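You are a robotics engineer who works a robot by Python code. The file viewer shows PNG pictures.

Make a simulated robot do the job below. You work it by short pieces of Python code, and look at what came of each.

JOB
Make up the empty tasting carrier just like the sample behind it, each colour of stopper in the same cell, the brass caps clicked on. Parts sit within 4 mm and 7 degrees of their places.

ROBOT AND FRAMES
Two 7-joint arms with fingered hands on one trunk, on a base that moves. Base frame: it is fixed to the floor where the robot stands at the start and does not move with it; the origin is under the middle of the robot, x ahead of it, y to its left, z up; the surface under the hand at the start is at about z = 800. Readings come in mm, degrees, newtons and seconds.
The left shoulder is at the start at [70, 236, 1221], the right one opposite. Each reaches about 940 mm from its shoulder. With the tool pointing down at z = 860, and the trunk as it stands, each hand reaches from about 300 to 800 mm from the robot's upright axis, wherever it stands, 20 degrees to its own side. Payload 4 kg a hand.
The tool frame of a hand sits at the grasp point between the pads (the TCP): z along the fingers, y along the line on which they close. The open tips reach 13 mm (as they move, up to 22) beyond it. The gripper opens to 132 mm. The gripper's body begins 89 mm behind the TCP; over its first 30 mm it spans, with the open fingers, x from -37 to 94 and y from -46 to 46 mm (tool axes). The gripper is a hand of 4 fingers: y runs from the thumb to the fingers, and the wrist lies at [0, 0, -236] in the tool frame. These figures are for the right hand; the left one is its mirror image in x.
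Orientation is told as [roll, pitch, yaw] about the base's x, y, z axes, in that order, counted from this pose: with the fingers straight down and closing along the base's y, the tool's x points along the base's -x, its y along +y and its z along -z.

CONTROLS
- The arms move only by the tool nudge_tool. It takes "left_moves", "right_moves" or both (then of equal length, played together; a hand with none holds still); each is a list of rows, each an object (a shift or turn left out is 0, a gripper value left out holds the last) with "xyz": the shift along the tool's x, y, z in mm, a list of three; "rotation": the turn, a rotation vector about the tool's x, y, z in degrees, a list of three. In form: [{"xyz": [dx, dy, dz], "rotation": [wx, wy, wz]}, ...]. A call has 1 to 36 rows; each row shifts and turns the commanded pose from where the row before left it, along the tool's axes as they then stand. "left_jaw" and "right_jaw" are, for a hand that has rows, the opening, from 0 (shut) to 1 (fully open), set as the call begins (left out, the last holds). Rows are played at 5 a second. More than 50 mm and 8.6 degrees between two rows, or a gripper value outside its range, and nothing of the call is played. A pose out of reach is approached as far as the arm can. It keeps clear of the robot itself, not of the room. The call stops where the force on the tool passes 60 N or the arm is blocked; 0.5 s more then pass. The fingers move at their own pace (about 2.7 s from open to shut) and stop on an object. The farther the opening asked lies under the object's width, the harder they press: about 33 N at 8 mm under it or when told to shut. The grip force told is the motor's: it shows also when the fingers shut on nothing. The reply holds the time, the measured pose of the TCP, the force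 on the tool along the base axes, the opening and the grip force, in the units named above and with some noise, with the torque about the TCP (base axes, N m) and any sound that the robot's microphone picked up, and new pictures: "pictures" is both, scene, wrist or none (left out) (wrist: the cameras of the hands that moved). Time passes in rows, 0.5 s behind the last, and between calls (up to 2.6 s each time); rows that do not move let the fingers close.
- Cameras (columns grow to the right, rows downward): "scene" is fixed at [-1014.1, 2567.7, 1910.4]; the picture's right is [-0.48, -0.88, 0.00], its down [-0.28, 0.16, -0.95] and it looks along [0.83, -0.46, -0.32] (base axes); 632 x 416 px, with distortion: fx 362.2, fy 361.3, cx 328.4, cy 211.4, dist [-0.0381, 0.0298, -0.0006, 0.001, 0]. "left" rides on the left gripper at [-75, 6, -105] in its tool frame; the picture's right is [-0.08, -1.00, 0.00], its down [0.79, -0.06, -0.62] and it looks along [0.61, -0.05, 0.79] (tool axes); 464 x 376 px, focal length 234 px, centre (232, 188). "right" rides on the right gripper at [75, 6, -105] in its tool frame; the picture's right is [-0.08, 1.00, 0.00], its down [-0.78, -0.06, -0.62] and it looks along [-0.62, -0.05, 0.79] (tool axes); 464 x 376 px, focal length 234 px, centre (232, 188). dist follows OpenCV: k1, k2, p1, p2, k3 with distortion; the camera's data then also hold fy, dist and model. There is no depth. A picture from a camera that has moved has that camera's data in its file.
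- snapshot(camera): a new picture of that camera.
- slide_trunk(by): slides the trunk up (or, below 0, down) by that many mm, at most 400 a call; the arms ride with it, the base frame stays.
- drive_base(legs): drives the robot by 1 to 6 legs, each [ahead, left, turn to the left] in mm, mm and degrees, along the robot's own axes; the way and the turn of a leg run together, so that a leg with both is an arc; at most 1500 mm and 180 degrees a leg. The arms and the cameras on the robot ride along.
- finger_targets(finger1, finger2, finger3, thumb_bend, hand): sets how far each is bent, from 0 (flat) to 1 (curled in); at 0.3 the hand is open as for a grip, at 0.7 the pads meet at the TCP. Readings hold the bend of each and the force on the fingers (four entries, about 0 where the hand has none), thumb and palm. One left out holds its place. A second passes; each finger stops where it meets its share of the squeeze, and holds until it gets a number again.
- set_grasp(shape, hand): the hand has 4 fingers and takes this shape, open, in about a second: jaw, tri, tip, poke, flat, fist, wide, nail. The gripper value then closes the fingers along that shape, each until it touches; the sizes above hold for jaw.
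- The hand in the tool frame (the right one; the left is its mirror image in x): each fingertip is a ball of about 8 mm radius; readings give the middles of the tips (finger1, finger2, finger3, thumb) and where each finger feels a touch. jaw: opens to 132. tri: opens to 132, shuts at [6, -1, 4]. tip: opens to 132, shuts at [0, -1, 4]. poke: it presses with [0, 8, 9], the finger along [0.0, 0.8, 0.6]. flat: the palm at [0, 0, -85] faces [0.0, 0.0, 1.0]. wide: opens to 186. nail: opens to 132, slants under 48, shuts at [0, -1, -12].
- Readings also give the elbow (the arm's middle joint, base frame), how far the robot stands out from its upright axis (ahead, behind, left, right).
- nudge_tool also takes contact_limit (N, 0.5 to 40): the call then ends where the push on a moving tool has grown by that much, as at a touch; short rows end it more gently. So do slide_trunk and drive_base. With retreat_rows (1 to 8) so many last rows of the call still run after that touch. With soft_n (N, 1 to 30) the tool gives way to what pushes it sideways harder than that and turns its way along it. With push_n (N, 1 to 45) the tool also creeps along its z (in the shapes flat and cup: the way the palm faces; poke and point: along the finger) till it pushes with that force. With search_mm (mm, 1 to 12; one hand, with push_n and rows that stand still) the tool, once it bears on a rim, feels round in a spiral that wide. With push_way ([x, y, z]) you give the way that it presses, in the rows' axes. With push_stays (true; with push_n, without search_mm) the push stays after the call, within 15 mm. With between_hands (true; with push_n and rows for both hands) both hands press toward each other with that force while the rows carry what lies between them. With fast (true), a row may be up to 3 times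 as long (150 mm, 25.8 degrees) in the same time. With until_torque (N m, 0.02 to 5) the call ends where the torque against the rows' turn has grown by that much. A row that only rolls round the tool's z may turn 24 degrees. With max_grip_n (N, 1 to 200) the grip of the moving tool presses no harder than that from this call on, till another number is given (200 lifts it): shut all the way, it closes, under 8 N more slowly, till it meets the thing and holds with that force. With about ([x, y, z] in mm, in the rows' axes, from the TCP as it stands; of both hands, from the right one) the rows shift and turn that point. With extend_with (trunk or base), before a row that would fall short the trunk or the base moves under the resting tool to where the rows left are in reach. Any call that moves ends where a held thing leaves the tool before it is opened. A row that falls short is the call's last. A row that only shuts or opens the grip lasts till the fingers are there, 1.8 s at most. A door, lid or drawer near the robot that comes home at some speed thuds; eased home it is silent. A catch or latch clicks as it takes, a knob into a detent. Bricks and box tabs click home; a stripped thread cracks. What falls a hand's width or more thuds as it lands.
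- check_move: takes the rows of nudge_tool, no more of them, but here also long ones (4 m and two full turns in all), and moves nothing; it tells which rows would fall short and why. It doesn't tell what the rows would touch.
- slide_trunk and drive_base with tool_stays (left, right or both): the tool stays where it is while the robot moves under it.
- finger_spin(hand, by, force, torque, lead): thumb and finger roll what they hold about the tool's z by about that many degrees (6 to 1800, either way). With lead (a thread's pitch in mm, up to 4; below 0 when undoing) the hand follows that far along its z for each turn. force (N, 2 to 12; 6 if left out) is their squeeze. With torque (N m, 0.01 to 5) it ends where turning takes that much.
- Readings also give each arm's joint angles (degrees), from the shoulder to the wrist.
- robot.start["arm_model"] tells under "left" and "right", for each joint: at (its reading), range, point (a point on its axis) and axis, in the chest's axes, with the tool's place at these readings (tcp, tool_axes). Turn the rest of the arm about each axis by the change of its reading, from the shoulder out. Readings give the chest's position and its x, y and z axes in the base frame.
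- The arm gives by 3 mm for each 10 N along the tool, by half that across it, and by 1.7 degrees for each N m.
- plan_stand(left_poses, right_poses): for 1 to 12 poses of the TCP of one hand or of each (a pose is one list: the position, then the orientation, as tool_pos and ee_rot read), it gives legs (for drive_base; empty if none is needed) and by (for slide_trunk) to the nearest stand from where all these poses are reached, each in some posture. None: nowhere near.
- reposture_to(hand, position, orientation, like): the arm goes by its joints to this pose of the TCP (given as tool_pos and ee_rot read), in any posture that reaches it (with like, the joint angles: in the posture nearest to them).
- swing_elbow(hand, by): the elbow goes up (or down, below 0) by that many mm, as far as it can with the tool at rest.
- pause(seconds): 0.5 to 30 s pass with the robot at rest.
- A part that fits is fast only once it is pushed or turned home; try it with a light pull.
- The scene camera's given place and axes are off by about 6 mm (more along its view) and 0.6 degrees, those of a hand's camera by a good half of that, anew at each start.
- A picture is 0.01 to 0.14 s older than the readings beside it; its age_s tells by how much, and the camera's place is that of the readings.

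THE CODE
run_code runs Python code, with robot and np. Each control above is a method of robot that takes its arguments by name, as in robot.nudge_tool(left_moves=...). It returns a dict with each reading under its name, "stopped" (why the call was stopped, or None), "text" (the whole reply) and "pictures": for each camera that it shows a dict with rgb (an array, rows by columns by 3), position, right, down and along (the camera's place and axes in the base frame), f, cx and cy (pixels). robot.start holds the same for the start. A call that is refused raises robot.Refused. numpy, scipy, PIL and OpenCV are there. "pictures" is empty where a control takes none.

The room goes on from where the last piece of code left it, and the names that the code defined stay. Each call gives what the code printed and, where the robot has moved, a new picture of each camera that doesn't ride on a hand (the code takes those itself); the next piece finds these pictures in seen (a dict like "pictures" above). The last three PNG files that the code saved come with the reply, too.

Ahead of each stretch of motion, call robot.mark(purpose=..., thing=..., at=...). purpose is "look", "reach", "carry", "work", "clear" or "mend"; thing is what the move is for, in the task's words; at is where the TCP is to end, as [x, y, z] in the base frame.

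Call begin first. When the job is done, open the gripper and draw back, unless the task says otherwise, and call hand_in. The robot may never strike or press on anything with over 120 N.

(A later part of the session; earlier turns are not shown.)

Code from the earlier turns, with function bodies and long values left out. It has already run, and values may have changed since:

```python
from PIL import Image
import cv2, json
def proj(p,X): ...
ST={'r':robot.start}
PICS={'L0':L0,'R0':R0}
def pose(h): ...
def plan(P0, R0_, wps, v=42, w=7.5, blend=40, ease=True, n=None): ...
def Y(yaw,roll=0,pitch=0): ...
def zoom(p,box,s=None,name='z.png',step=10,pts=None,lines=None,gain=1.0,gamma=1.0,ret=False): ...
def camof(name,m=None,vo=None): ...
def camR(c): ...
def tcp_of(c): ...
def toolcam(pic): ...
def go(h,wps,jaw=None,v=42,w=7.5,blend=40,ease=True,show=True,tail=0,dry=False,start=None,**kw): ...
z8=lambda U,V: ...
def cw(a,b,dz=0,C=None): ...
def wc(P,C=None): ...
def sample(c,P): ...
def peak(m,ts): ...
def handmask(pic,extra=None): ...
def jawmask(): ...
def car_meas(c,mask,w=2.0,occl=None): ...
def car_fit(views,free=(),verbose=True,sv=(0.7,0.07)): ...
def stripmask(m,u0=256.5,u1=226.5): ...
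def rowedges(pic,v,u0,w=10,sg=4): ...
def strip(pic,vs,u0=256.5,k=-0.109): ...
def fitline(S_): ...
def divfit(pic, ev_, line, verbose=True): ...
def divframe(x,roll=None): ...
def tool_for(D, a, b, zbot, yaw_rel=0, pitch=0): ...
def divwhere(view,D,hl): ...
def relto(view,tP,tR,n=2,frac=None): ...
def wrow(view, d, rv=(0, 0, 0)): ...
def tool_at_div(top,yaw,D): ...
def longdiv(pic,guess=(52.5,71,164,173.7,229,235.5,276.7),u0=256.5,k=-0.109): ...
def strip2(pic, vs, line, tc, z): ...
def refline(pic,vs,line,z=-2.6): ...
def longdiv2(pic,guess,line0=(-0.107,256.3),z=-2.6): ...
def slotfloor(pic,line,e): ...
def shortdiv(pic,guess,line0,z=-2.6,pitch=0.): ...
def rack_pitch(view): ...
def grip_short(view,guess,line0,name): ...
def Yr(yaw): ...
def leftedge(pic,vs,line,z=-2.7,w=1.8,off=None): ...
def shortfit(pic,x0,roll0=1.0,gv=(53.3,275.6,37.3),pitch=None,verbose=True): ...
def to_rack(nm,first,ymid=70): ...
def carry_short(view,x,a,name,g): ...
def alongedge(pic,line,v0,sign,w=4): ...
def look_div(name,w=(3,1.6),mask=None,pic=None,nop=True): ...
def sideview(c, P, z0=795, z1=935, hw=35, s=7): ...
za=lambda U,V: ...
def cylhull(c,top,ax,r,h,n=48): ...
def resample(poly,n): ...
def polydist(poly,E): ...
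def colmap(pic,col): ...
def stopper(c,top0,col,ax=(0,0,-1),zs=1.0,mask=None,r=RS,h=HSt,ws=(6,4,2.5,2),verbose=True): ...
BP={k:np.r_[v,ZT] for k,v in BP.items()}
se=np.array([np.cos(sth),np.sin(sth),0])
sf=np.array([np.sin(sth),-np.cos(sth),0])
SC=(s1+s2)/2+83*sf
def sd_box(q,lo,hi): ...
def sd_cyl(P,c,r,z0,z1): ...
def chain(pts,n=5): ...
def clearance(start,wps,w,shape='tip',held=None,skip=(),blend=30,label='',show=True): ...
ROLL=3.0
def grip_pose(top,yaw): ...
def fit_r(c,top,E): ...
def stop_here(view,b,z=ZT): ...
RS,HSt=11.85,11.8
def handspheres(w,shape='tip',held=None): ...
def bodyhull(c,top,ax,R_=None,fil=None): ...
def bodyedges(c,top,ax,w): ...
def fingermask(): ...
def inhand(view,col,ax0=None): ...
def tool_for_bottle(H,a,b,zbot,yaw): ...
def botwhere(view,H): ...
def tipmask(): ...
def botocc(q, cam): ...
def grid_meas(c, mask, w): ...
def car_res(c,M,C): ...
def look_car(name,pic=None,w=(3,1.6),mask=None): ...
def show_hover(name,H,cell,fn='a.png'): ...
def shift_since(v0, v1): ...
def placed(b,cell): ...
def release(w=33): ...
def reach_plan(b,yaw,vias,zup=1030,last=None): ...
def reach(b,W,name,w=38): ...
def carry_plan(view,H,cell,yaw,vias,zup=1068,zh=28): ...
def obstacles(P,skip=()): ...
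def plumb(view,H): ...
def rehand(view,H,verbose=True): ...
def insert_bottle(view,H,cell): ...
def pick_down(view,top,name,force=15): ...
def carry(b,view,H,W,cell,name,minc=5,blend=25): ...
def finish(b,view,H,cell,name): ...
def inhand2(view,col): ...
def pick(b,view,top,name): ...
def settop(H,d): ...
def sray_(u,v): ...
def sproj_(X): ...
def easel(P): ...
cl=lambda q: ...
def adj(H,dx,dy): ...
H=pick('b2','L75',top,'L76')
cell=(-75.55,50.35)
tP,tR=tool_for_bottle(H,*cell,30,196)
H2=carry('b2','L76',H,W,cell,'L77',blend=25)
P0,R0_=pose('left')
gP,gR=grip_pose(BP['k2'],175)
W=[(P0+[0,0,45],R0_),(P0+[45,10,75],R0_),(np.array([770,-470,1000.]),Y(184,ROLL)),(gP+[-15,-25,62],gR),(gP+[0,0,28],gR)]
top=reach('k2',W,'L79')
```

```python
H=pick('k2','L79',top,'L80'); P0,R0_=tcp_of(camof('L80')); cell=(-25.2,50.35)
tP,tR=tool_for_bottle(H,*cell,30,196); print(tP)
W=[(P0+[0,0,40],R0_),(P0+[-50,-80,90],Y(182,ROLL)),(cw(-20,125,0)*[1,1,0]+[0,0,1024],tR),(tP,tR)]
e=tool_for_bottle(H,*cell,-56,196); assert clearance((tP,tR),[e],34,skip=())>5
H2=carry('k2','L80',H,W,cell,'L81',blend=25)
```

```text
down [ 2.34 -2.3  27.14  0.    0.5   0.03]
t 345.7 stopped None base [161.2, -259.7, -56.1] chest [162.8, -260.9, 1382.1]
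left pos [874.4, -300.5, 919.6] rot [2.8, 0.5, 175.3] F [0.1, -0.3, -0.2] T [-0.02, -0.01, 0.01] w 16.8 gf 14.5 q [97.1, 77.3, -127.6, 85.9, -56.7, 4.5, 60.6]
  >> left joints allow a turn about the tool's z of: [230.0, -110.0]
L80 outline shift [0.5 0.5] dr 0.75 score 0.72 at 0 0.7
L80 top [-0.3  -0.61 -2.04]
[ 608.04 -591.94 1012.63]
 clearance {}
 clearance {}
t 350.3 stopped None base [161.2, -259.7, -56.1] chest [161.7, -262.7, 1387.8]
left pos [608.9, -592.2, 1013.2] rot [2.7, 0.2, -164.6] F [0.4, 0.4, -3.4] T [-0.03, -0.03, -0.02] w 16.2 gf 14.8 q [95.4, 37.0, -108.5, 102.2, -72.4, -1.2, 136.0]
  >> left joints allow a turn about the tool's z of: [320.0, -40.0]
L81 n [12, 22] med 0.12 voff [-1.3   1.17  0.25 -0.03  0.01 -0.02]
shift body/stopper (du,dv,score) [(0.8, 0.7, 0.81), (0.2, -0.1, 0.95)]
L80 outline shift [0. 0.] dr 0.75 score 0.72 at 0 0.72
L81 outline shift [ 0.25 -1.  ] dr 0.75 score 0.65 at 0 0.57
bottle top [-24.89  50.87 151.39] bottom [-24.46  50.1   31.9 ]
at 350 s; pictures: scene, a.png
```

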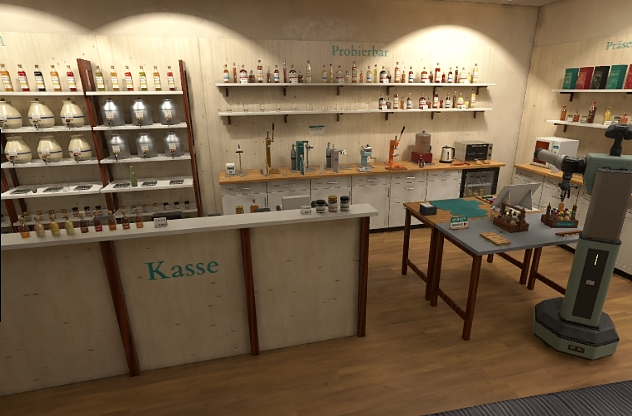

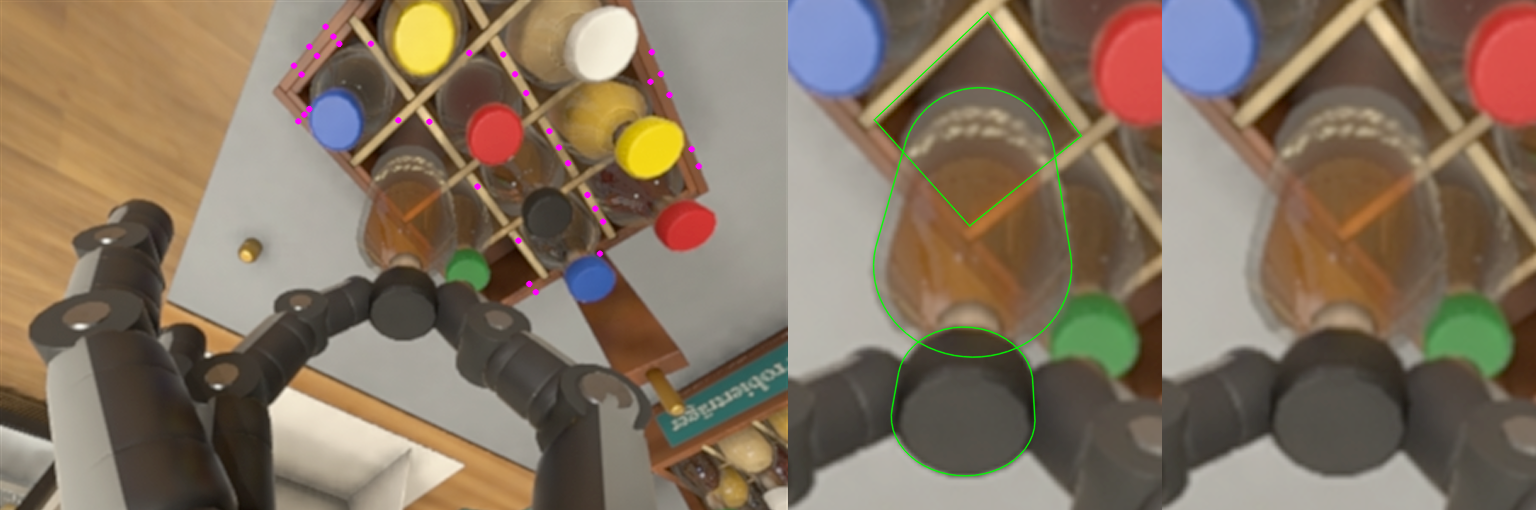

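```python
finish('k2','L81',H2,cell,'L82')
P0,R0_=pose('left')
for yaw in (0,20,40,60):
    gP,gR=grip_pose(BP['w2'],yaw)
    W=[(P0+[0,0,45],R0_),(P0+[40,0,80],Y(186,ROLL)),(np.array([790,-450,1015.]),Y(196-(196-yaw)*.5,ROLL)),(np.array([915,-270,1010.]),Y(yaw+15,ROLL)),(gP+[5,-20,58],gR),(gP+[0,0,28],gR)]
    print(yaw);clearance(pose('left'),W,38,skip=('in_k2',));clearance((gP+[0,0,28],gR),[(gP,gR)],38,skip=('w2',));go('left',W,dry=True,blend=30)
```

```text
bottle top [-24.89  50.87 151.39] bottom [-24.46  50.1   31.9 ]
stopped in row 23  of 23 F [-0.4, 0.1, 0.1] bottom now at -55.6
L82 n [7, 10] med 0.08 voff [-0.9   1.43 -0.16 -0.01  0.   -0.01]
bottle top [-24.03  50.67  64.46] bottom [-24.14  50.46 -55.04]
0
 clearance {'in_k1': (11.1, 0.0, [0.0, -38.0, -15.0])}
 clearance {}
31 ['every row is in reach', 'left fingertips at the last pose, as now bent (base frame): [[955.0, -62.0, 949.0], [932.0, -125.0, 944.0], [909.0, -62.0, 949.0], [932.0, -158.0, 944.0]]']
20
 clearance {'in_k1': (11.1, 0.0, [0.0, -38.0, -15.0]), 'sample': (-0.5, 0.91, [23.0, 103.0, -12.0])}
 clearance {}
28 ['every row is in reach', 'left fingertips at the last pose, as now bent (base frame): [[927.0, -58.0, 949.0], [926.0, -125.0, 944.0], [883.0, -74.0, 949.0], [938.0, -156.0, 944.0]]']
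40
 clearance {'in_k1': (11.1, 0.0, [0.0, -38.0, -15.0]), 'sample': (-12.6, 0.93, [23.0, 94.0, -4.0])}
 clearance {'sample': (5.3, 1.0, [23.0, 103.0, -12.0])}
25 ['every row is in reach', 'left fingertips at the last pose, as now bent (base frame): [[899.0, -65.0, 949.0], [922.0, -128.0, 944.0], [864.0, -95.0, 949.0], [943.0, -154.0, 944.0]]']
60
 clearance {'in_k1': (11.1, 0.0, [0.0, -38.0, -15.0]), 'sample': (-15.0, 0.96, [23.0, 82.0, 2.0])}
 clearance {'sample': (-3.9, 0.2, [23.0, 66.0, -36.0])}
23 ['every row is in reach', 'left fingertips at the last pose, as now bent (base frame): [[875.0, -81.0, 949.0], [918.0, -132.0, 944.0], [852.0, -121.0, 949.0], [947.0, -149.0, 944.0]]']
at 355 s; pictures: scene, a.png
```

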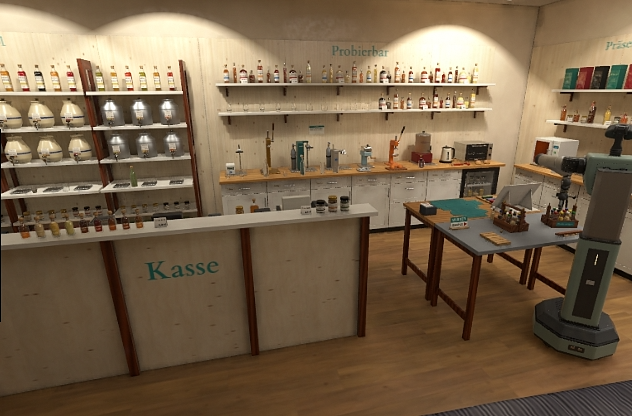

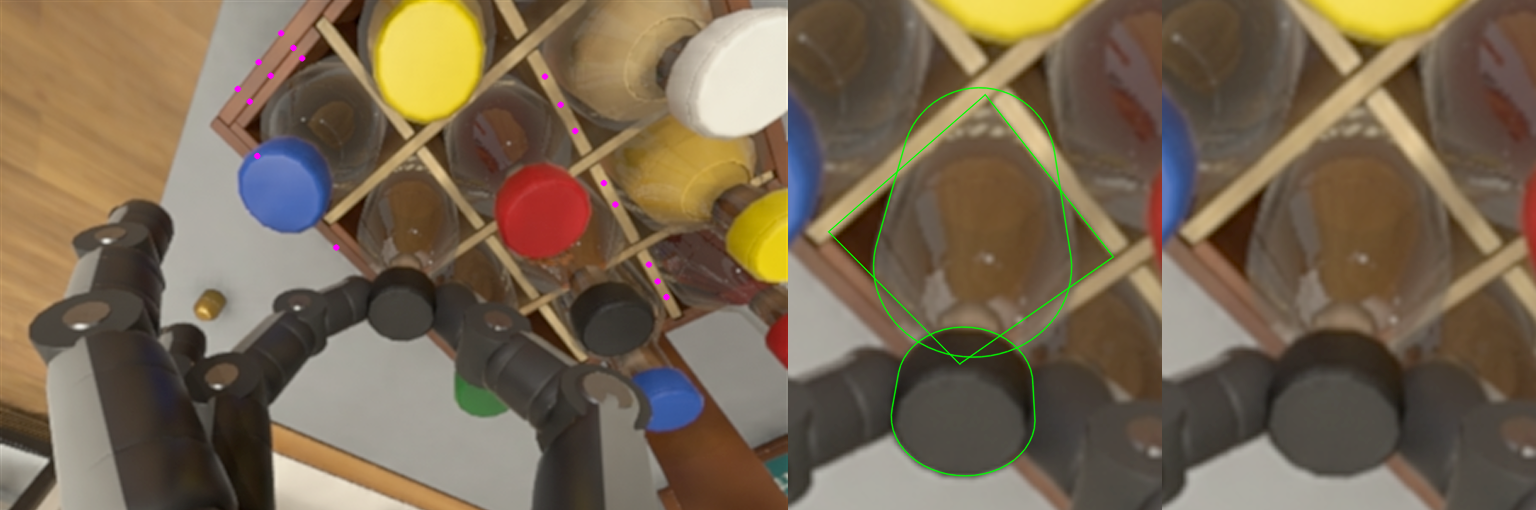

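```python
yaw=-5;gP,gR=grip_pose(BP['w2'],yaw)
W=[(P0+[0,0,45],R0_),(P0+[40,0,80],Y(186,ROLL)),(np.array([770,-460,1015.]),Y(100,ROLL)),(np.array([890,-310,1010.]),Y(8,ROLL)),(np.array([932,-215,995.]),gR),(gP+[0,-5,50],gR),(gP+[0,0,28],gR)]
assert clearance(pose('left'),W,38,skip=('in_k2',))>5
ps=plan(P0,R0_,W,6,1.1,30,False);Hs=handspheres(38);Pp=np.array([p+Hs[:,:3]@R_.T for p,R_ in ps]);D=obstacles(Pp);print({k:round(float((D[k]-Hs[:,3]).min()),1) for k in('sample','easel','posts')})
go('left',W,dry=True,blend=30)
```

```text
clearance {'in_k1': (11.1, 0.0, [0.0, -38.0, -15.0])}
{'sample': 30.7, 'easel': 69.8, 'posts': 31.7}
33 ['every row is in reach', 'left fingertips at the last pose, as now bent (base frame): [[961.0, -64.0, 949.0], [933.0, -125.0, 943.0], [916.0, -60.0, 948.0], [930.0, -158.0, 944.0]]']
at 355 s; pictures: scene
```

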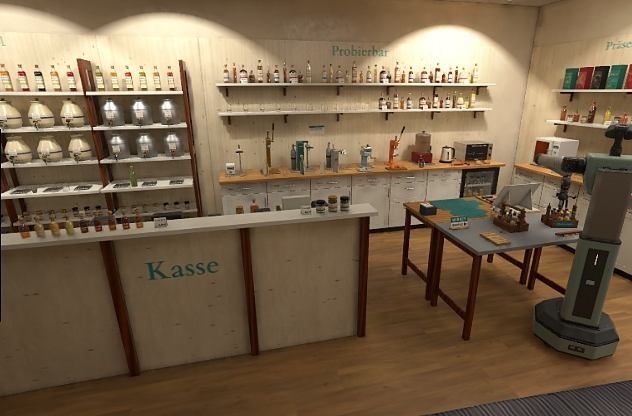

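```python
def sw(e,f,z): return np.r_[(np.array(SC)+e*np.array(se)+f*np.array(sf))[:2],z]
def boxl(c,fn,x0,x1,y0,y1,z0,z1):
    L=[]
    for z in(z0,z1):L.append(proj(c,np.array([fn(x,y,z) for x,y in[(x0,y0),(x1,y0),(x1,y1),(x0,y1),(x0,y0)]])))
    for x in(x0,x1):
        for y in(y0,y1):L.append(proj(c,np.array([fn(x,y,z0),fn(x,y,z1)])))
    return L
ims=[]
for nm in('L79','L81'):
    c=camof(nm);L=boxl(c,sw,-108.3,108.3,-83,83,802,865)+boxl(c,sw,103,117,-15.5,15.5,802,970)
    ims.append(zoom(PICS[nm],(232,0,464,376),3,step=0,ret=True,lines=L,pts=[proj(c,BP['w2'])]))
Image.fromarray(np.hstack(ims)).save('a.png')
```

```text
at 355 s; pictures: a.png
```

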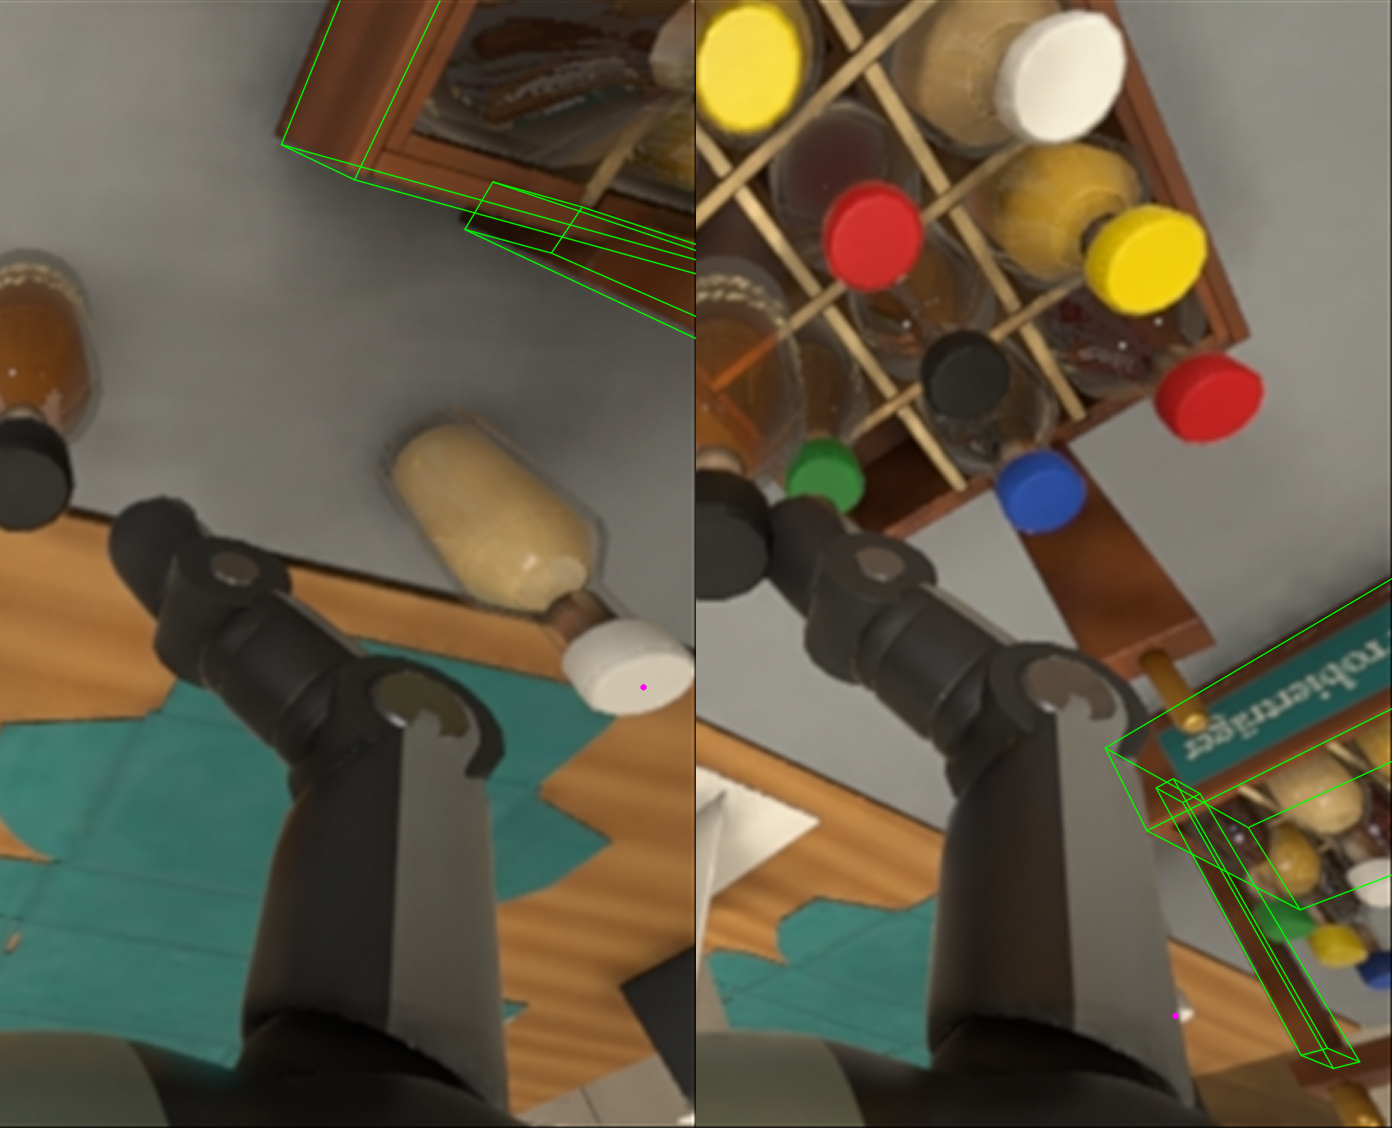

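```python
release(); top=reach('w2',W,'L83')
```

```text
open 34.2 [[-23.3, 102.0, -11.8], [-0.7, 24.1, 5.6], [23.0, 97.7, -7.9], [0.7, -26.0, 3.4]]
t 365.1 stopped None base [161.2, -259.7, -56.1] chest [161.2, -260.2, 1387.0]
left pos [931.5, -140.2, 947.1] rot [3.0, 0.1, -5.2] F [0.4, -1.0, 0.4] T [-0.04, 0.0, -0.01] w 39.4 gf 0.1 q [103.0, 88.0, -129.5, 72.8, -66.4, 5.7, -142.9]
  >> left joints allow a turn about the tool's z of: [30.0, -310.0]
stopper [ 928.98 -141.08  921.5 ] n 70 med res 0.54 mean 0.51
in tool [ 2.43 -1.89 25.26] moved [-0.35 -1.76  0.  ]
at 365 s; pictures: scene, a.png
```

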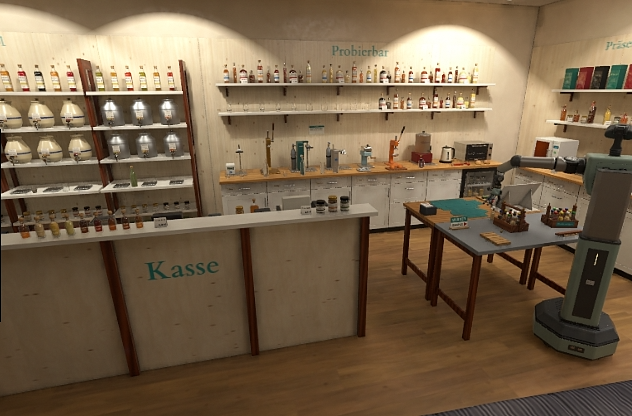

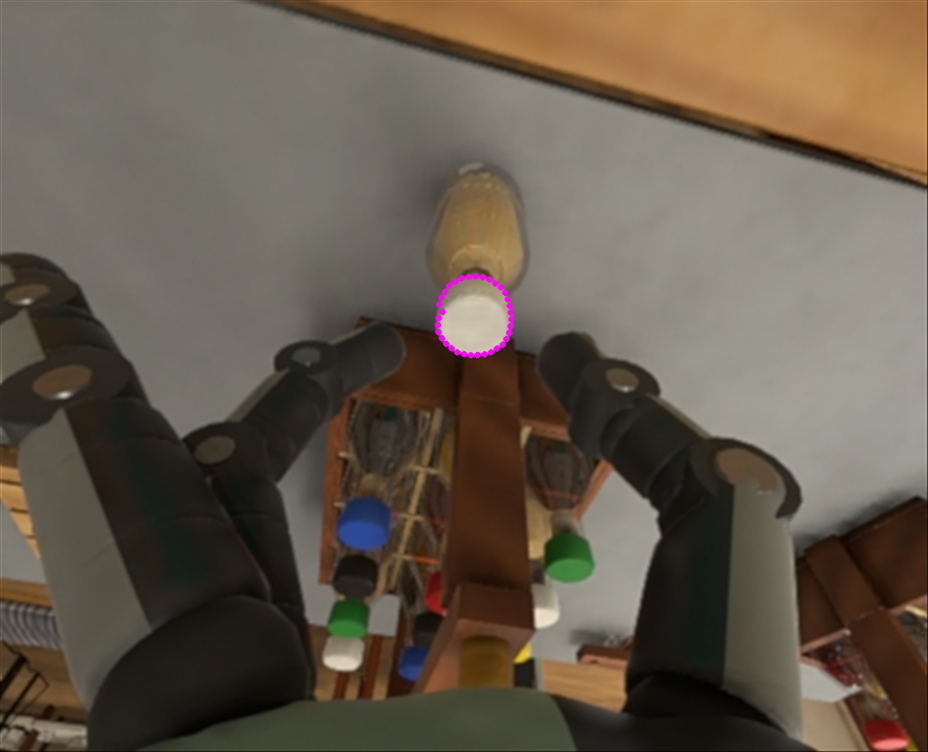

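```python
H=pick('w2','L83',top,'L84'); P0,R0_=tcp_of(camof('L84')); cell=(75.55,50.35)
tc=toolcam(PICS['L84']);zt=P0[2]-921.5
t_,E=stopper(tc,np.array([0,-0.5,zt]),'w',ax=H[1],zs=0.01,r=RS+0.2,h=HSt,ws=(4,3,2),verbose=True)
H=(t_+[-0.1,0,0],H[1]); H1=rehand('L84',H); print(H)
tP,tR=tool_for_bottle(H,*cell,30,-74); print(tP)
W=[(P0+[0,0,35],R0_),(P0+[0,-90,60],Y(-10,ROLL)),(np.array([860,-370,1010.]),Y(-40,ROLL)),(cw(85,125,0)*[1,1,0]+[0,0,1024],tR),(tP,tR)]
e=tool_for_bottle(H,*cell,-56,-74); clearance((tP,tR),[e],34,skip=())
clearance((P0,R0_),W,24,held='bottle',skip=('table',),blend=25); go('left',W,dry=True,start=(P0,R0_),blend=25)
zoom(PICS['L84'],(150,80,330,260),5,'a.png',step=0,lines=[cl(bodyhull(tc,*H))],pts=E[::2])
```

```text
down [ 2.44 -1.39 27.25 -0.01 -0.08 -0.  ]
t 368.9 stopped None base [161.2, -259.7, -56.1] chest [161.5, -260.0, 1387.0]
left pos [929.6, -140.0, 920.2] rot [3.0, 0.1, -5.1] F [-0.7, 0.5, -0.2] T [0.01, 0.01, -0.01] w 19.3 gf 15.2 q [98.3, 85.9, -131.5, 71.9, -60.1, 8.1, -140.6]
  >> left joints allow a turn about the tool's z of: [30.0, -310.0]
L84 outline shift [ 3.  -0.5] dr 0.0 score 0.53 at 0 0.47
L84 top [-2.53 -0.05 -4.87]
stopper [ 0.68 -0.4  -1.4 ] n 70 med res 0.6 mean 0.31
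L84 outline shift [ 1.5  -0.25] dr 0.75 score 0.56 at 0 0.52
(array([ 0.58, -0.4 , -1.4 ]), array([-0.  , -0.05,  1.  ]))
[ 656.91 -503.61 1013.26]
 clearance {'in_b1': (13.2, 1.0, [0.0, -31.0, -6.0]), 'in_g2': (13.5, 1.0, [0.0, -31.0, -6.0])}
 clearance {}
16 ['every row is in reach', 'left fingertips at the last pose, as now bent (base frame): [[749.0, -501.0, 1018.0], [673.0, -499.0, 1009.0], [734.0, -458.0, 1017.0], [640.0, -509.0, 1008.0]]']
at 369 s; pictures: scene, a.png
```

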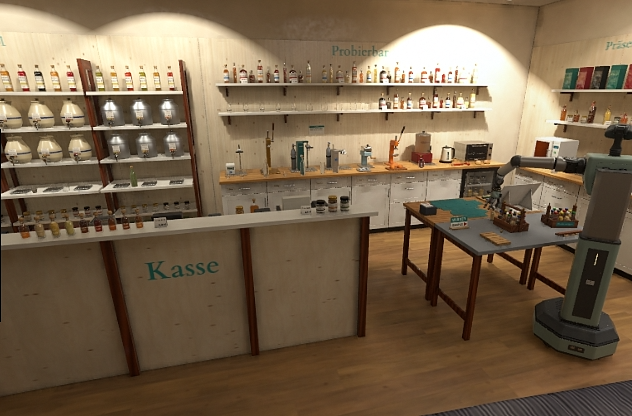

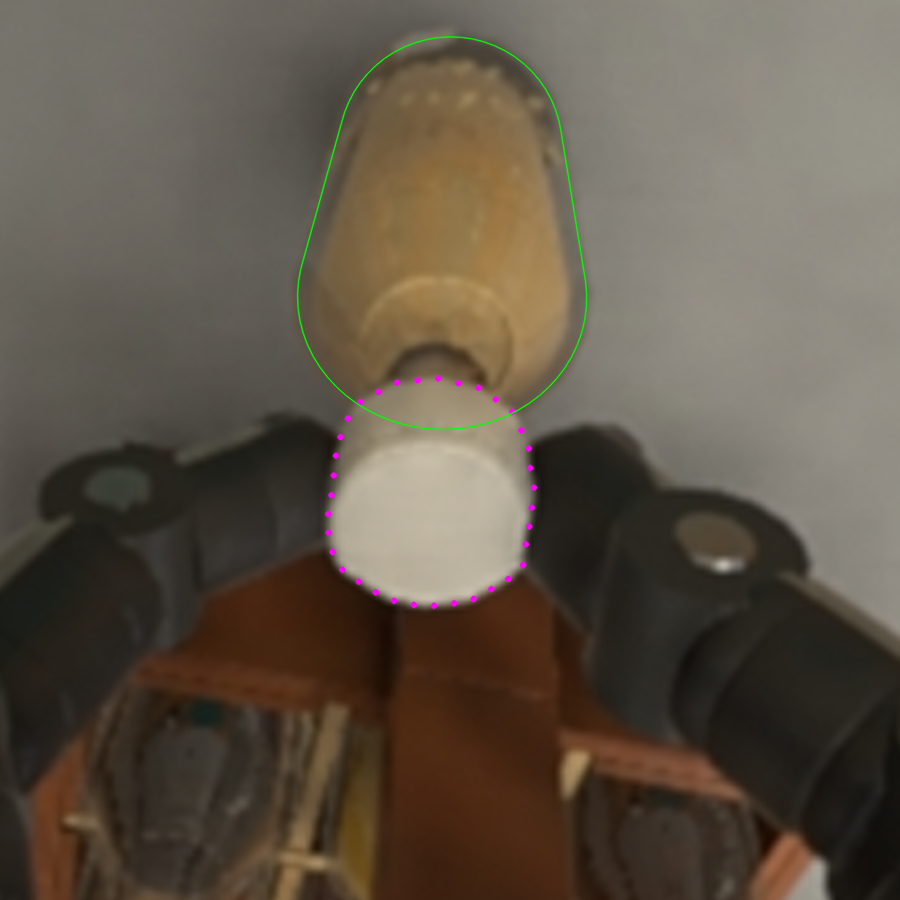

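```python
H2=carry('w2','L84',H,W,cell,'L85',blend=25)
```

```text
clearance {}
t 373.6 stopped None base [161.2, -259.7, -56.1] chest [161.8, -261.7, 1391.7]
left pos [658.7, -501.2, 1011.4] rot [2.9, 0.2, -73.8] F [0.2, 0.2, -2.9] T [0.0, -0.01, -0.04] w 19.3 gf 14.5 q [100.3, 48.7, -116.4, 111.0, -72.3, -2.4, -137.2]
  >> left joints allow a turn about the tool's z of: [40.0, -310.0]
L85 n [14, 7] med 0.13 voff [-0.62 -0.38  0.04 -0.01 -0.   -0.01]
shift body/stopper (du,dv,score) [(-0.8, -1.4, 0.66), (0.2, -0.9, 0.79)]
L84 outline shift [ 1.5  -0.25] dr 0.75 score 0.56 at 0 0.52
L85 outline shift [-1.   -0.25] dr 1.0 score 0.59 at 0 0.54
bottle top [ 76.49  50.33 146.82] bottom [75.88 50.67 27.32]
at 374 s; pictures: scene, a.png
```

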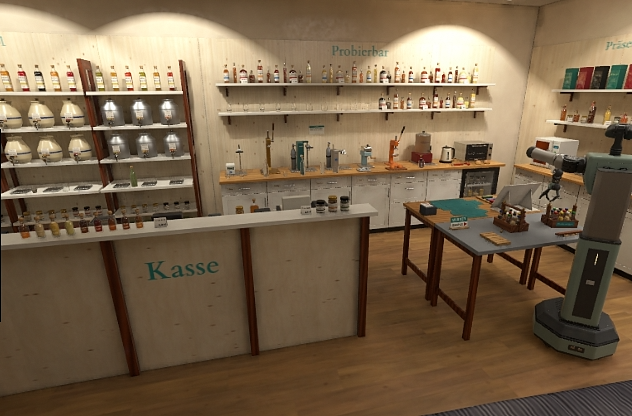

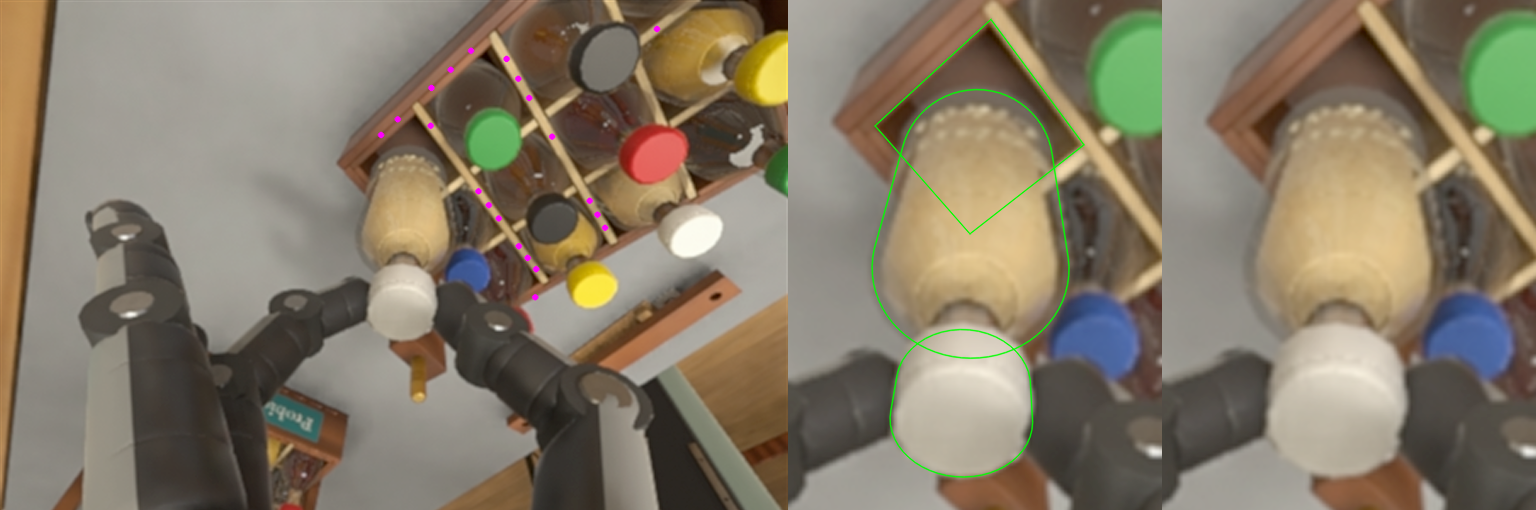

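```python
print(ST['r']['left_fingertips'])
finish('w2','L85',H2,cell,'L86')
```

```text
[[-22.8, 82.9, 2.0], [0.1, 15.6, 3.6], [23.1, 78.2, 4.1], [0.1, -18.4, 3.2]]
bottle top [ 76.49  50.33 146.82] bottom [75.88 50.67 27.32]
stopped in row 23  of 23 F [0.4, -0.9, -1.6] bottom now at -55.0
L86 n [10, 3] med 0.1 voff [-0.22 -0.76 -0.91  0.01 -0.   -0.01]
bottle top [75.98 51.4  64.28] bottom [ 75.58  51.77 -55.21]
at 379 s; pictures: scene, a.png
```

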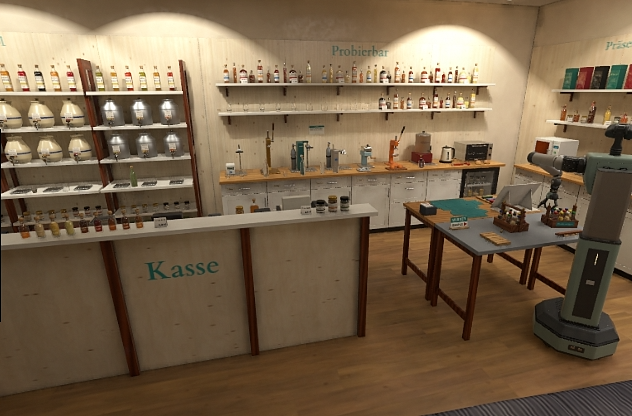

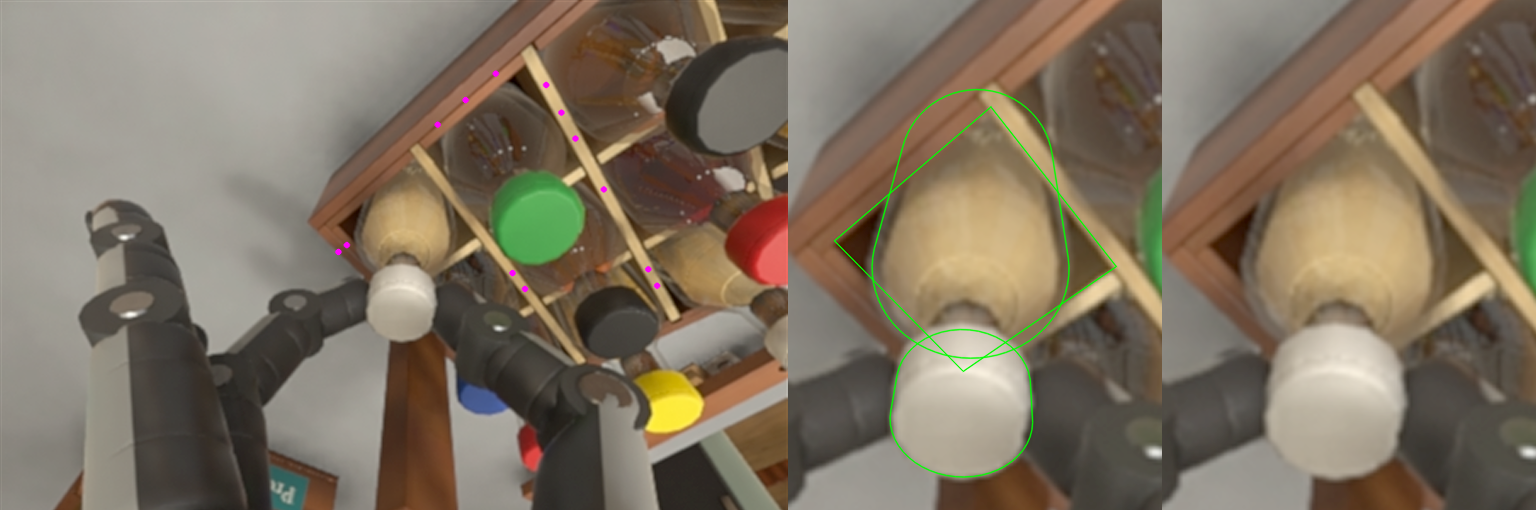

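```python
bc=np.array([400,-381,828.]);bd=np.array([np.cos(np.radians(76.3)),np.sin(np.radians(76.3)),0]);bn=np.array([bd[1],-bd[0],0])
def vis(nm,X):
    c=camof(nm);d=(X-c['position'])@c['along'];uv=proj(c,X);return d>20 and 0<uv[0]<464 and 0<uv[1]<376,d,uv
for nm in PICS:
    if nm[0] not in 'LR':continue
    try:
        o=[vis(nm,bc+t*bd) for t in(110,0,-110)]
    except Exception as e: continue
    if sum(x[0] for x in o)>=1 and min(x[1] for x in o if x[0])<420: print(nm,camof(nm)['position'].round(),[(int(x[1]),x[2].round().astype(int).tolist()) if x[0] else None for x in o])
```

```text
L0 [ 636.   69. 1160.] [(406, [419, 176]), None, None]
R0 [ 314. -398. 1233.] [(383, [310, 85]), (371, [244, 73]), (360, [174, 61])]
L8 [ 654. -448. 1175.] [None, (300, [29, 51]), (367, [78, 130])]
L9 [ 630. -496. 1043.] [None, None, (245, [24, 127])]
L10 [ 631. -498. 1029.] [None, None, (233, [10, 130])]
L11 [ 631. -497. 1016.] [None, None, (224, [1, 137])]
L15 [ 588. -474. 1037.] [None, None, (238, [63, 131])]
L16 [ 587. -477. 1028.] [None, None, (233, [63, 136])]
L17 [ 588. -477. 1017.] [None, None, (226, [57, 144])]
L18 [ 587. -477.  968.] [None, None, (186, [14, 170])]
L21 [ 682. -546. 1036.] [(384, [156, 272]), (364, [221, 270]), (344, [293, 268])]
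L22 [ 679. -549. 1025.] [(379, [158, 274]), (356, [223, 274]), (333, [298, 274])]
L23 [ 680. -548.  965.] [(333, [143, 312]), (310, [217, 314]), (287, [303, 317])]
L40 [ 574. -558. 1112.] [(334, [417, 176]), (268, [445, 100]), None]
L41 [ 577. -552. 1033.] [(268, [460, 212]), None, None]
L50 [ 542.  -46. 1051.] [(327, [179, 224]), (394, [181, 268]), (462, [183, 300])]
L51 [ 544.  -49. 1025.] [(305, [173, 237]), (373, [177, 282]), (440, [179, 313])]
L52 [ 576. -538. 1116.] [None, None, (258, [60, 50])]
L55 [ 627.  101. 1026.] [(407, [291, 307]), (465, [308, 332]), (524, [322, 351])]
L56 [ 662. -499. 1118.] [(328, [33, 136]), (362, [111, 174]), (396, [175, 205])]
L57 [ 663. -502. 1034.] [None, (298, [83, 209]), (331, [161, 244])]
L58 [ 547. -164. 1054.] [(274, [272, 177]), (316, [326, 224]), (359, [367, 259])]
L59 [ 549. -162. 1024.] [(252, [275, 196]), (295, [333, 243]), (338, [376, 278])]
L60 [ 643. -429. 1119.] [(329, [84, 142]), (363, [156, 179]), (398, [216, 210])]
L61 [ 644. -431. 1033.] [(263, [45, 175]), (297, [137, 217]), (330, [211, 250])]
L62 [ 560.   61. 1054.] [(315, [438, 233]), None, None]
L63 [ 560.   61. 1025.] [(293, [452, 250]), None, None]
L64 [ 592. -518. 1120.] [(285, [9, 81]), (319, [99, 130]), (353, [172, 170])]
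L65 [ 593. -518. 1034.] [None, (251, [59, 164]), (285, [154, 209])]
L66 [ 662. -177. 1052.] [(290, [90, 183]), (357, [125, 240]), (424, [149, 280])]
L67 [ 664. -175. 1025.] [(271, [79, 199]), (337, [118, 257]), (404, [145, 295])]
L73 [ 519. -422. 1121.] [None, None, (246, [95, 24])]
L74 [ 519. -423. 1034.] [None, None, (176, [36, 25])]
L85 [ 682. -578. 1117.] [(452, [308, 250]), (393, [356, 218]), (335, [421, 175])]
L86 [ 683. -579. 1034.] [(388, [319, 292]), (329, [378, 261]), (270, [462, 216])]
at 379 s; pictures: none, as the robot has not moved
```

```python
def crop(nm,X,r=70,s=5):
    c=camof(nm);u,v=proj(c,X);im=zoom(PICS[nm],(u-r,v-r*.75,u+r,v+r*.75),s,step=10,ret=True,gamma=.75);cv2.putText(im,nm,(40,50),0,.8,(255,255,255),2);return im[:int(2*r*.75*s)-1,:int(2*r*s)-1]
A=[crop('L64',bc+30*bd,90,4),crop('L65',bc-30*bd,90,4),crop('L22',bc,90,4),crop('L23',bc,90,4)]
Image.fromarray(np.vstack([np.hstack(A[:2]),np.hstack(A[2:])])).save('a.png')
A=[crop('L74',bc-110*bd,36,10),crop('L73',bc-110*bd,36,10),crop('L59',bc+100*bd,36,10),crop('L66',bc+100*bd,36,10)]
Image.fromarray(np.vstack([np.hstack(A[:2]),np.hstack(A[2:])])).save('b.png')
Image.fromarray(crop('R0',bc,90,8)).save('c.png')
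```

```text
at 379 s; pictures: a.png, b.png, c.png
```

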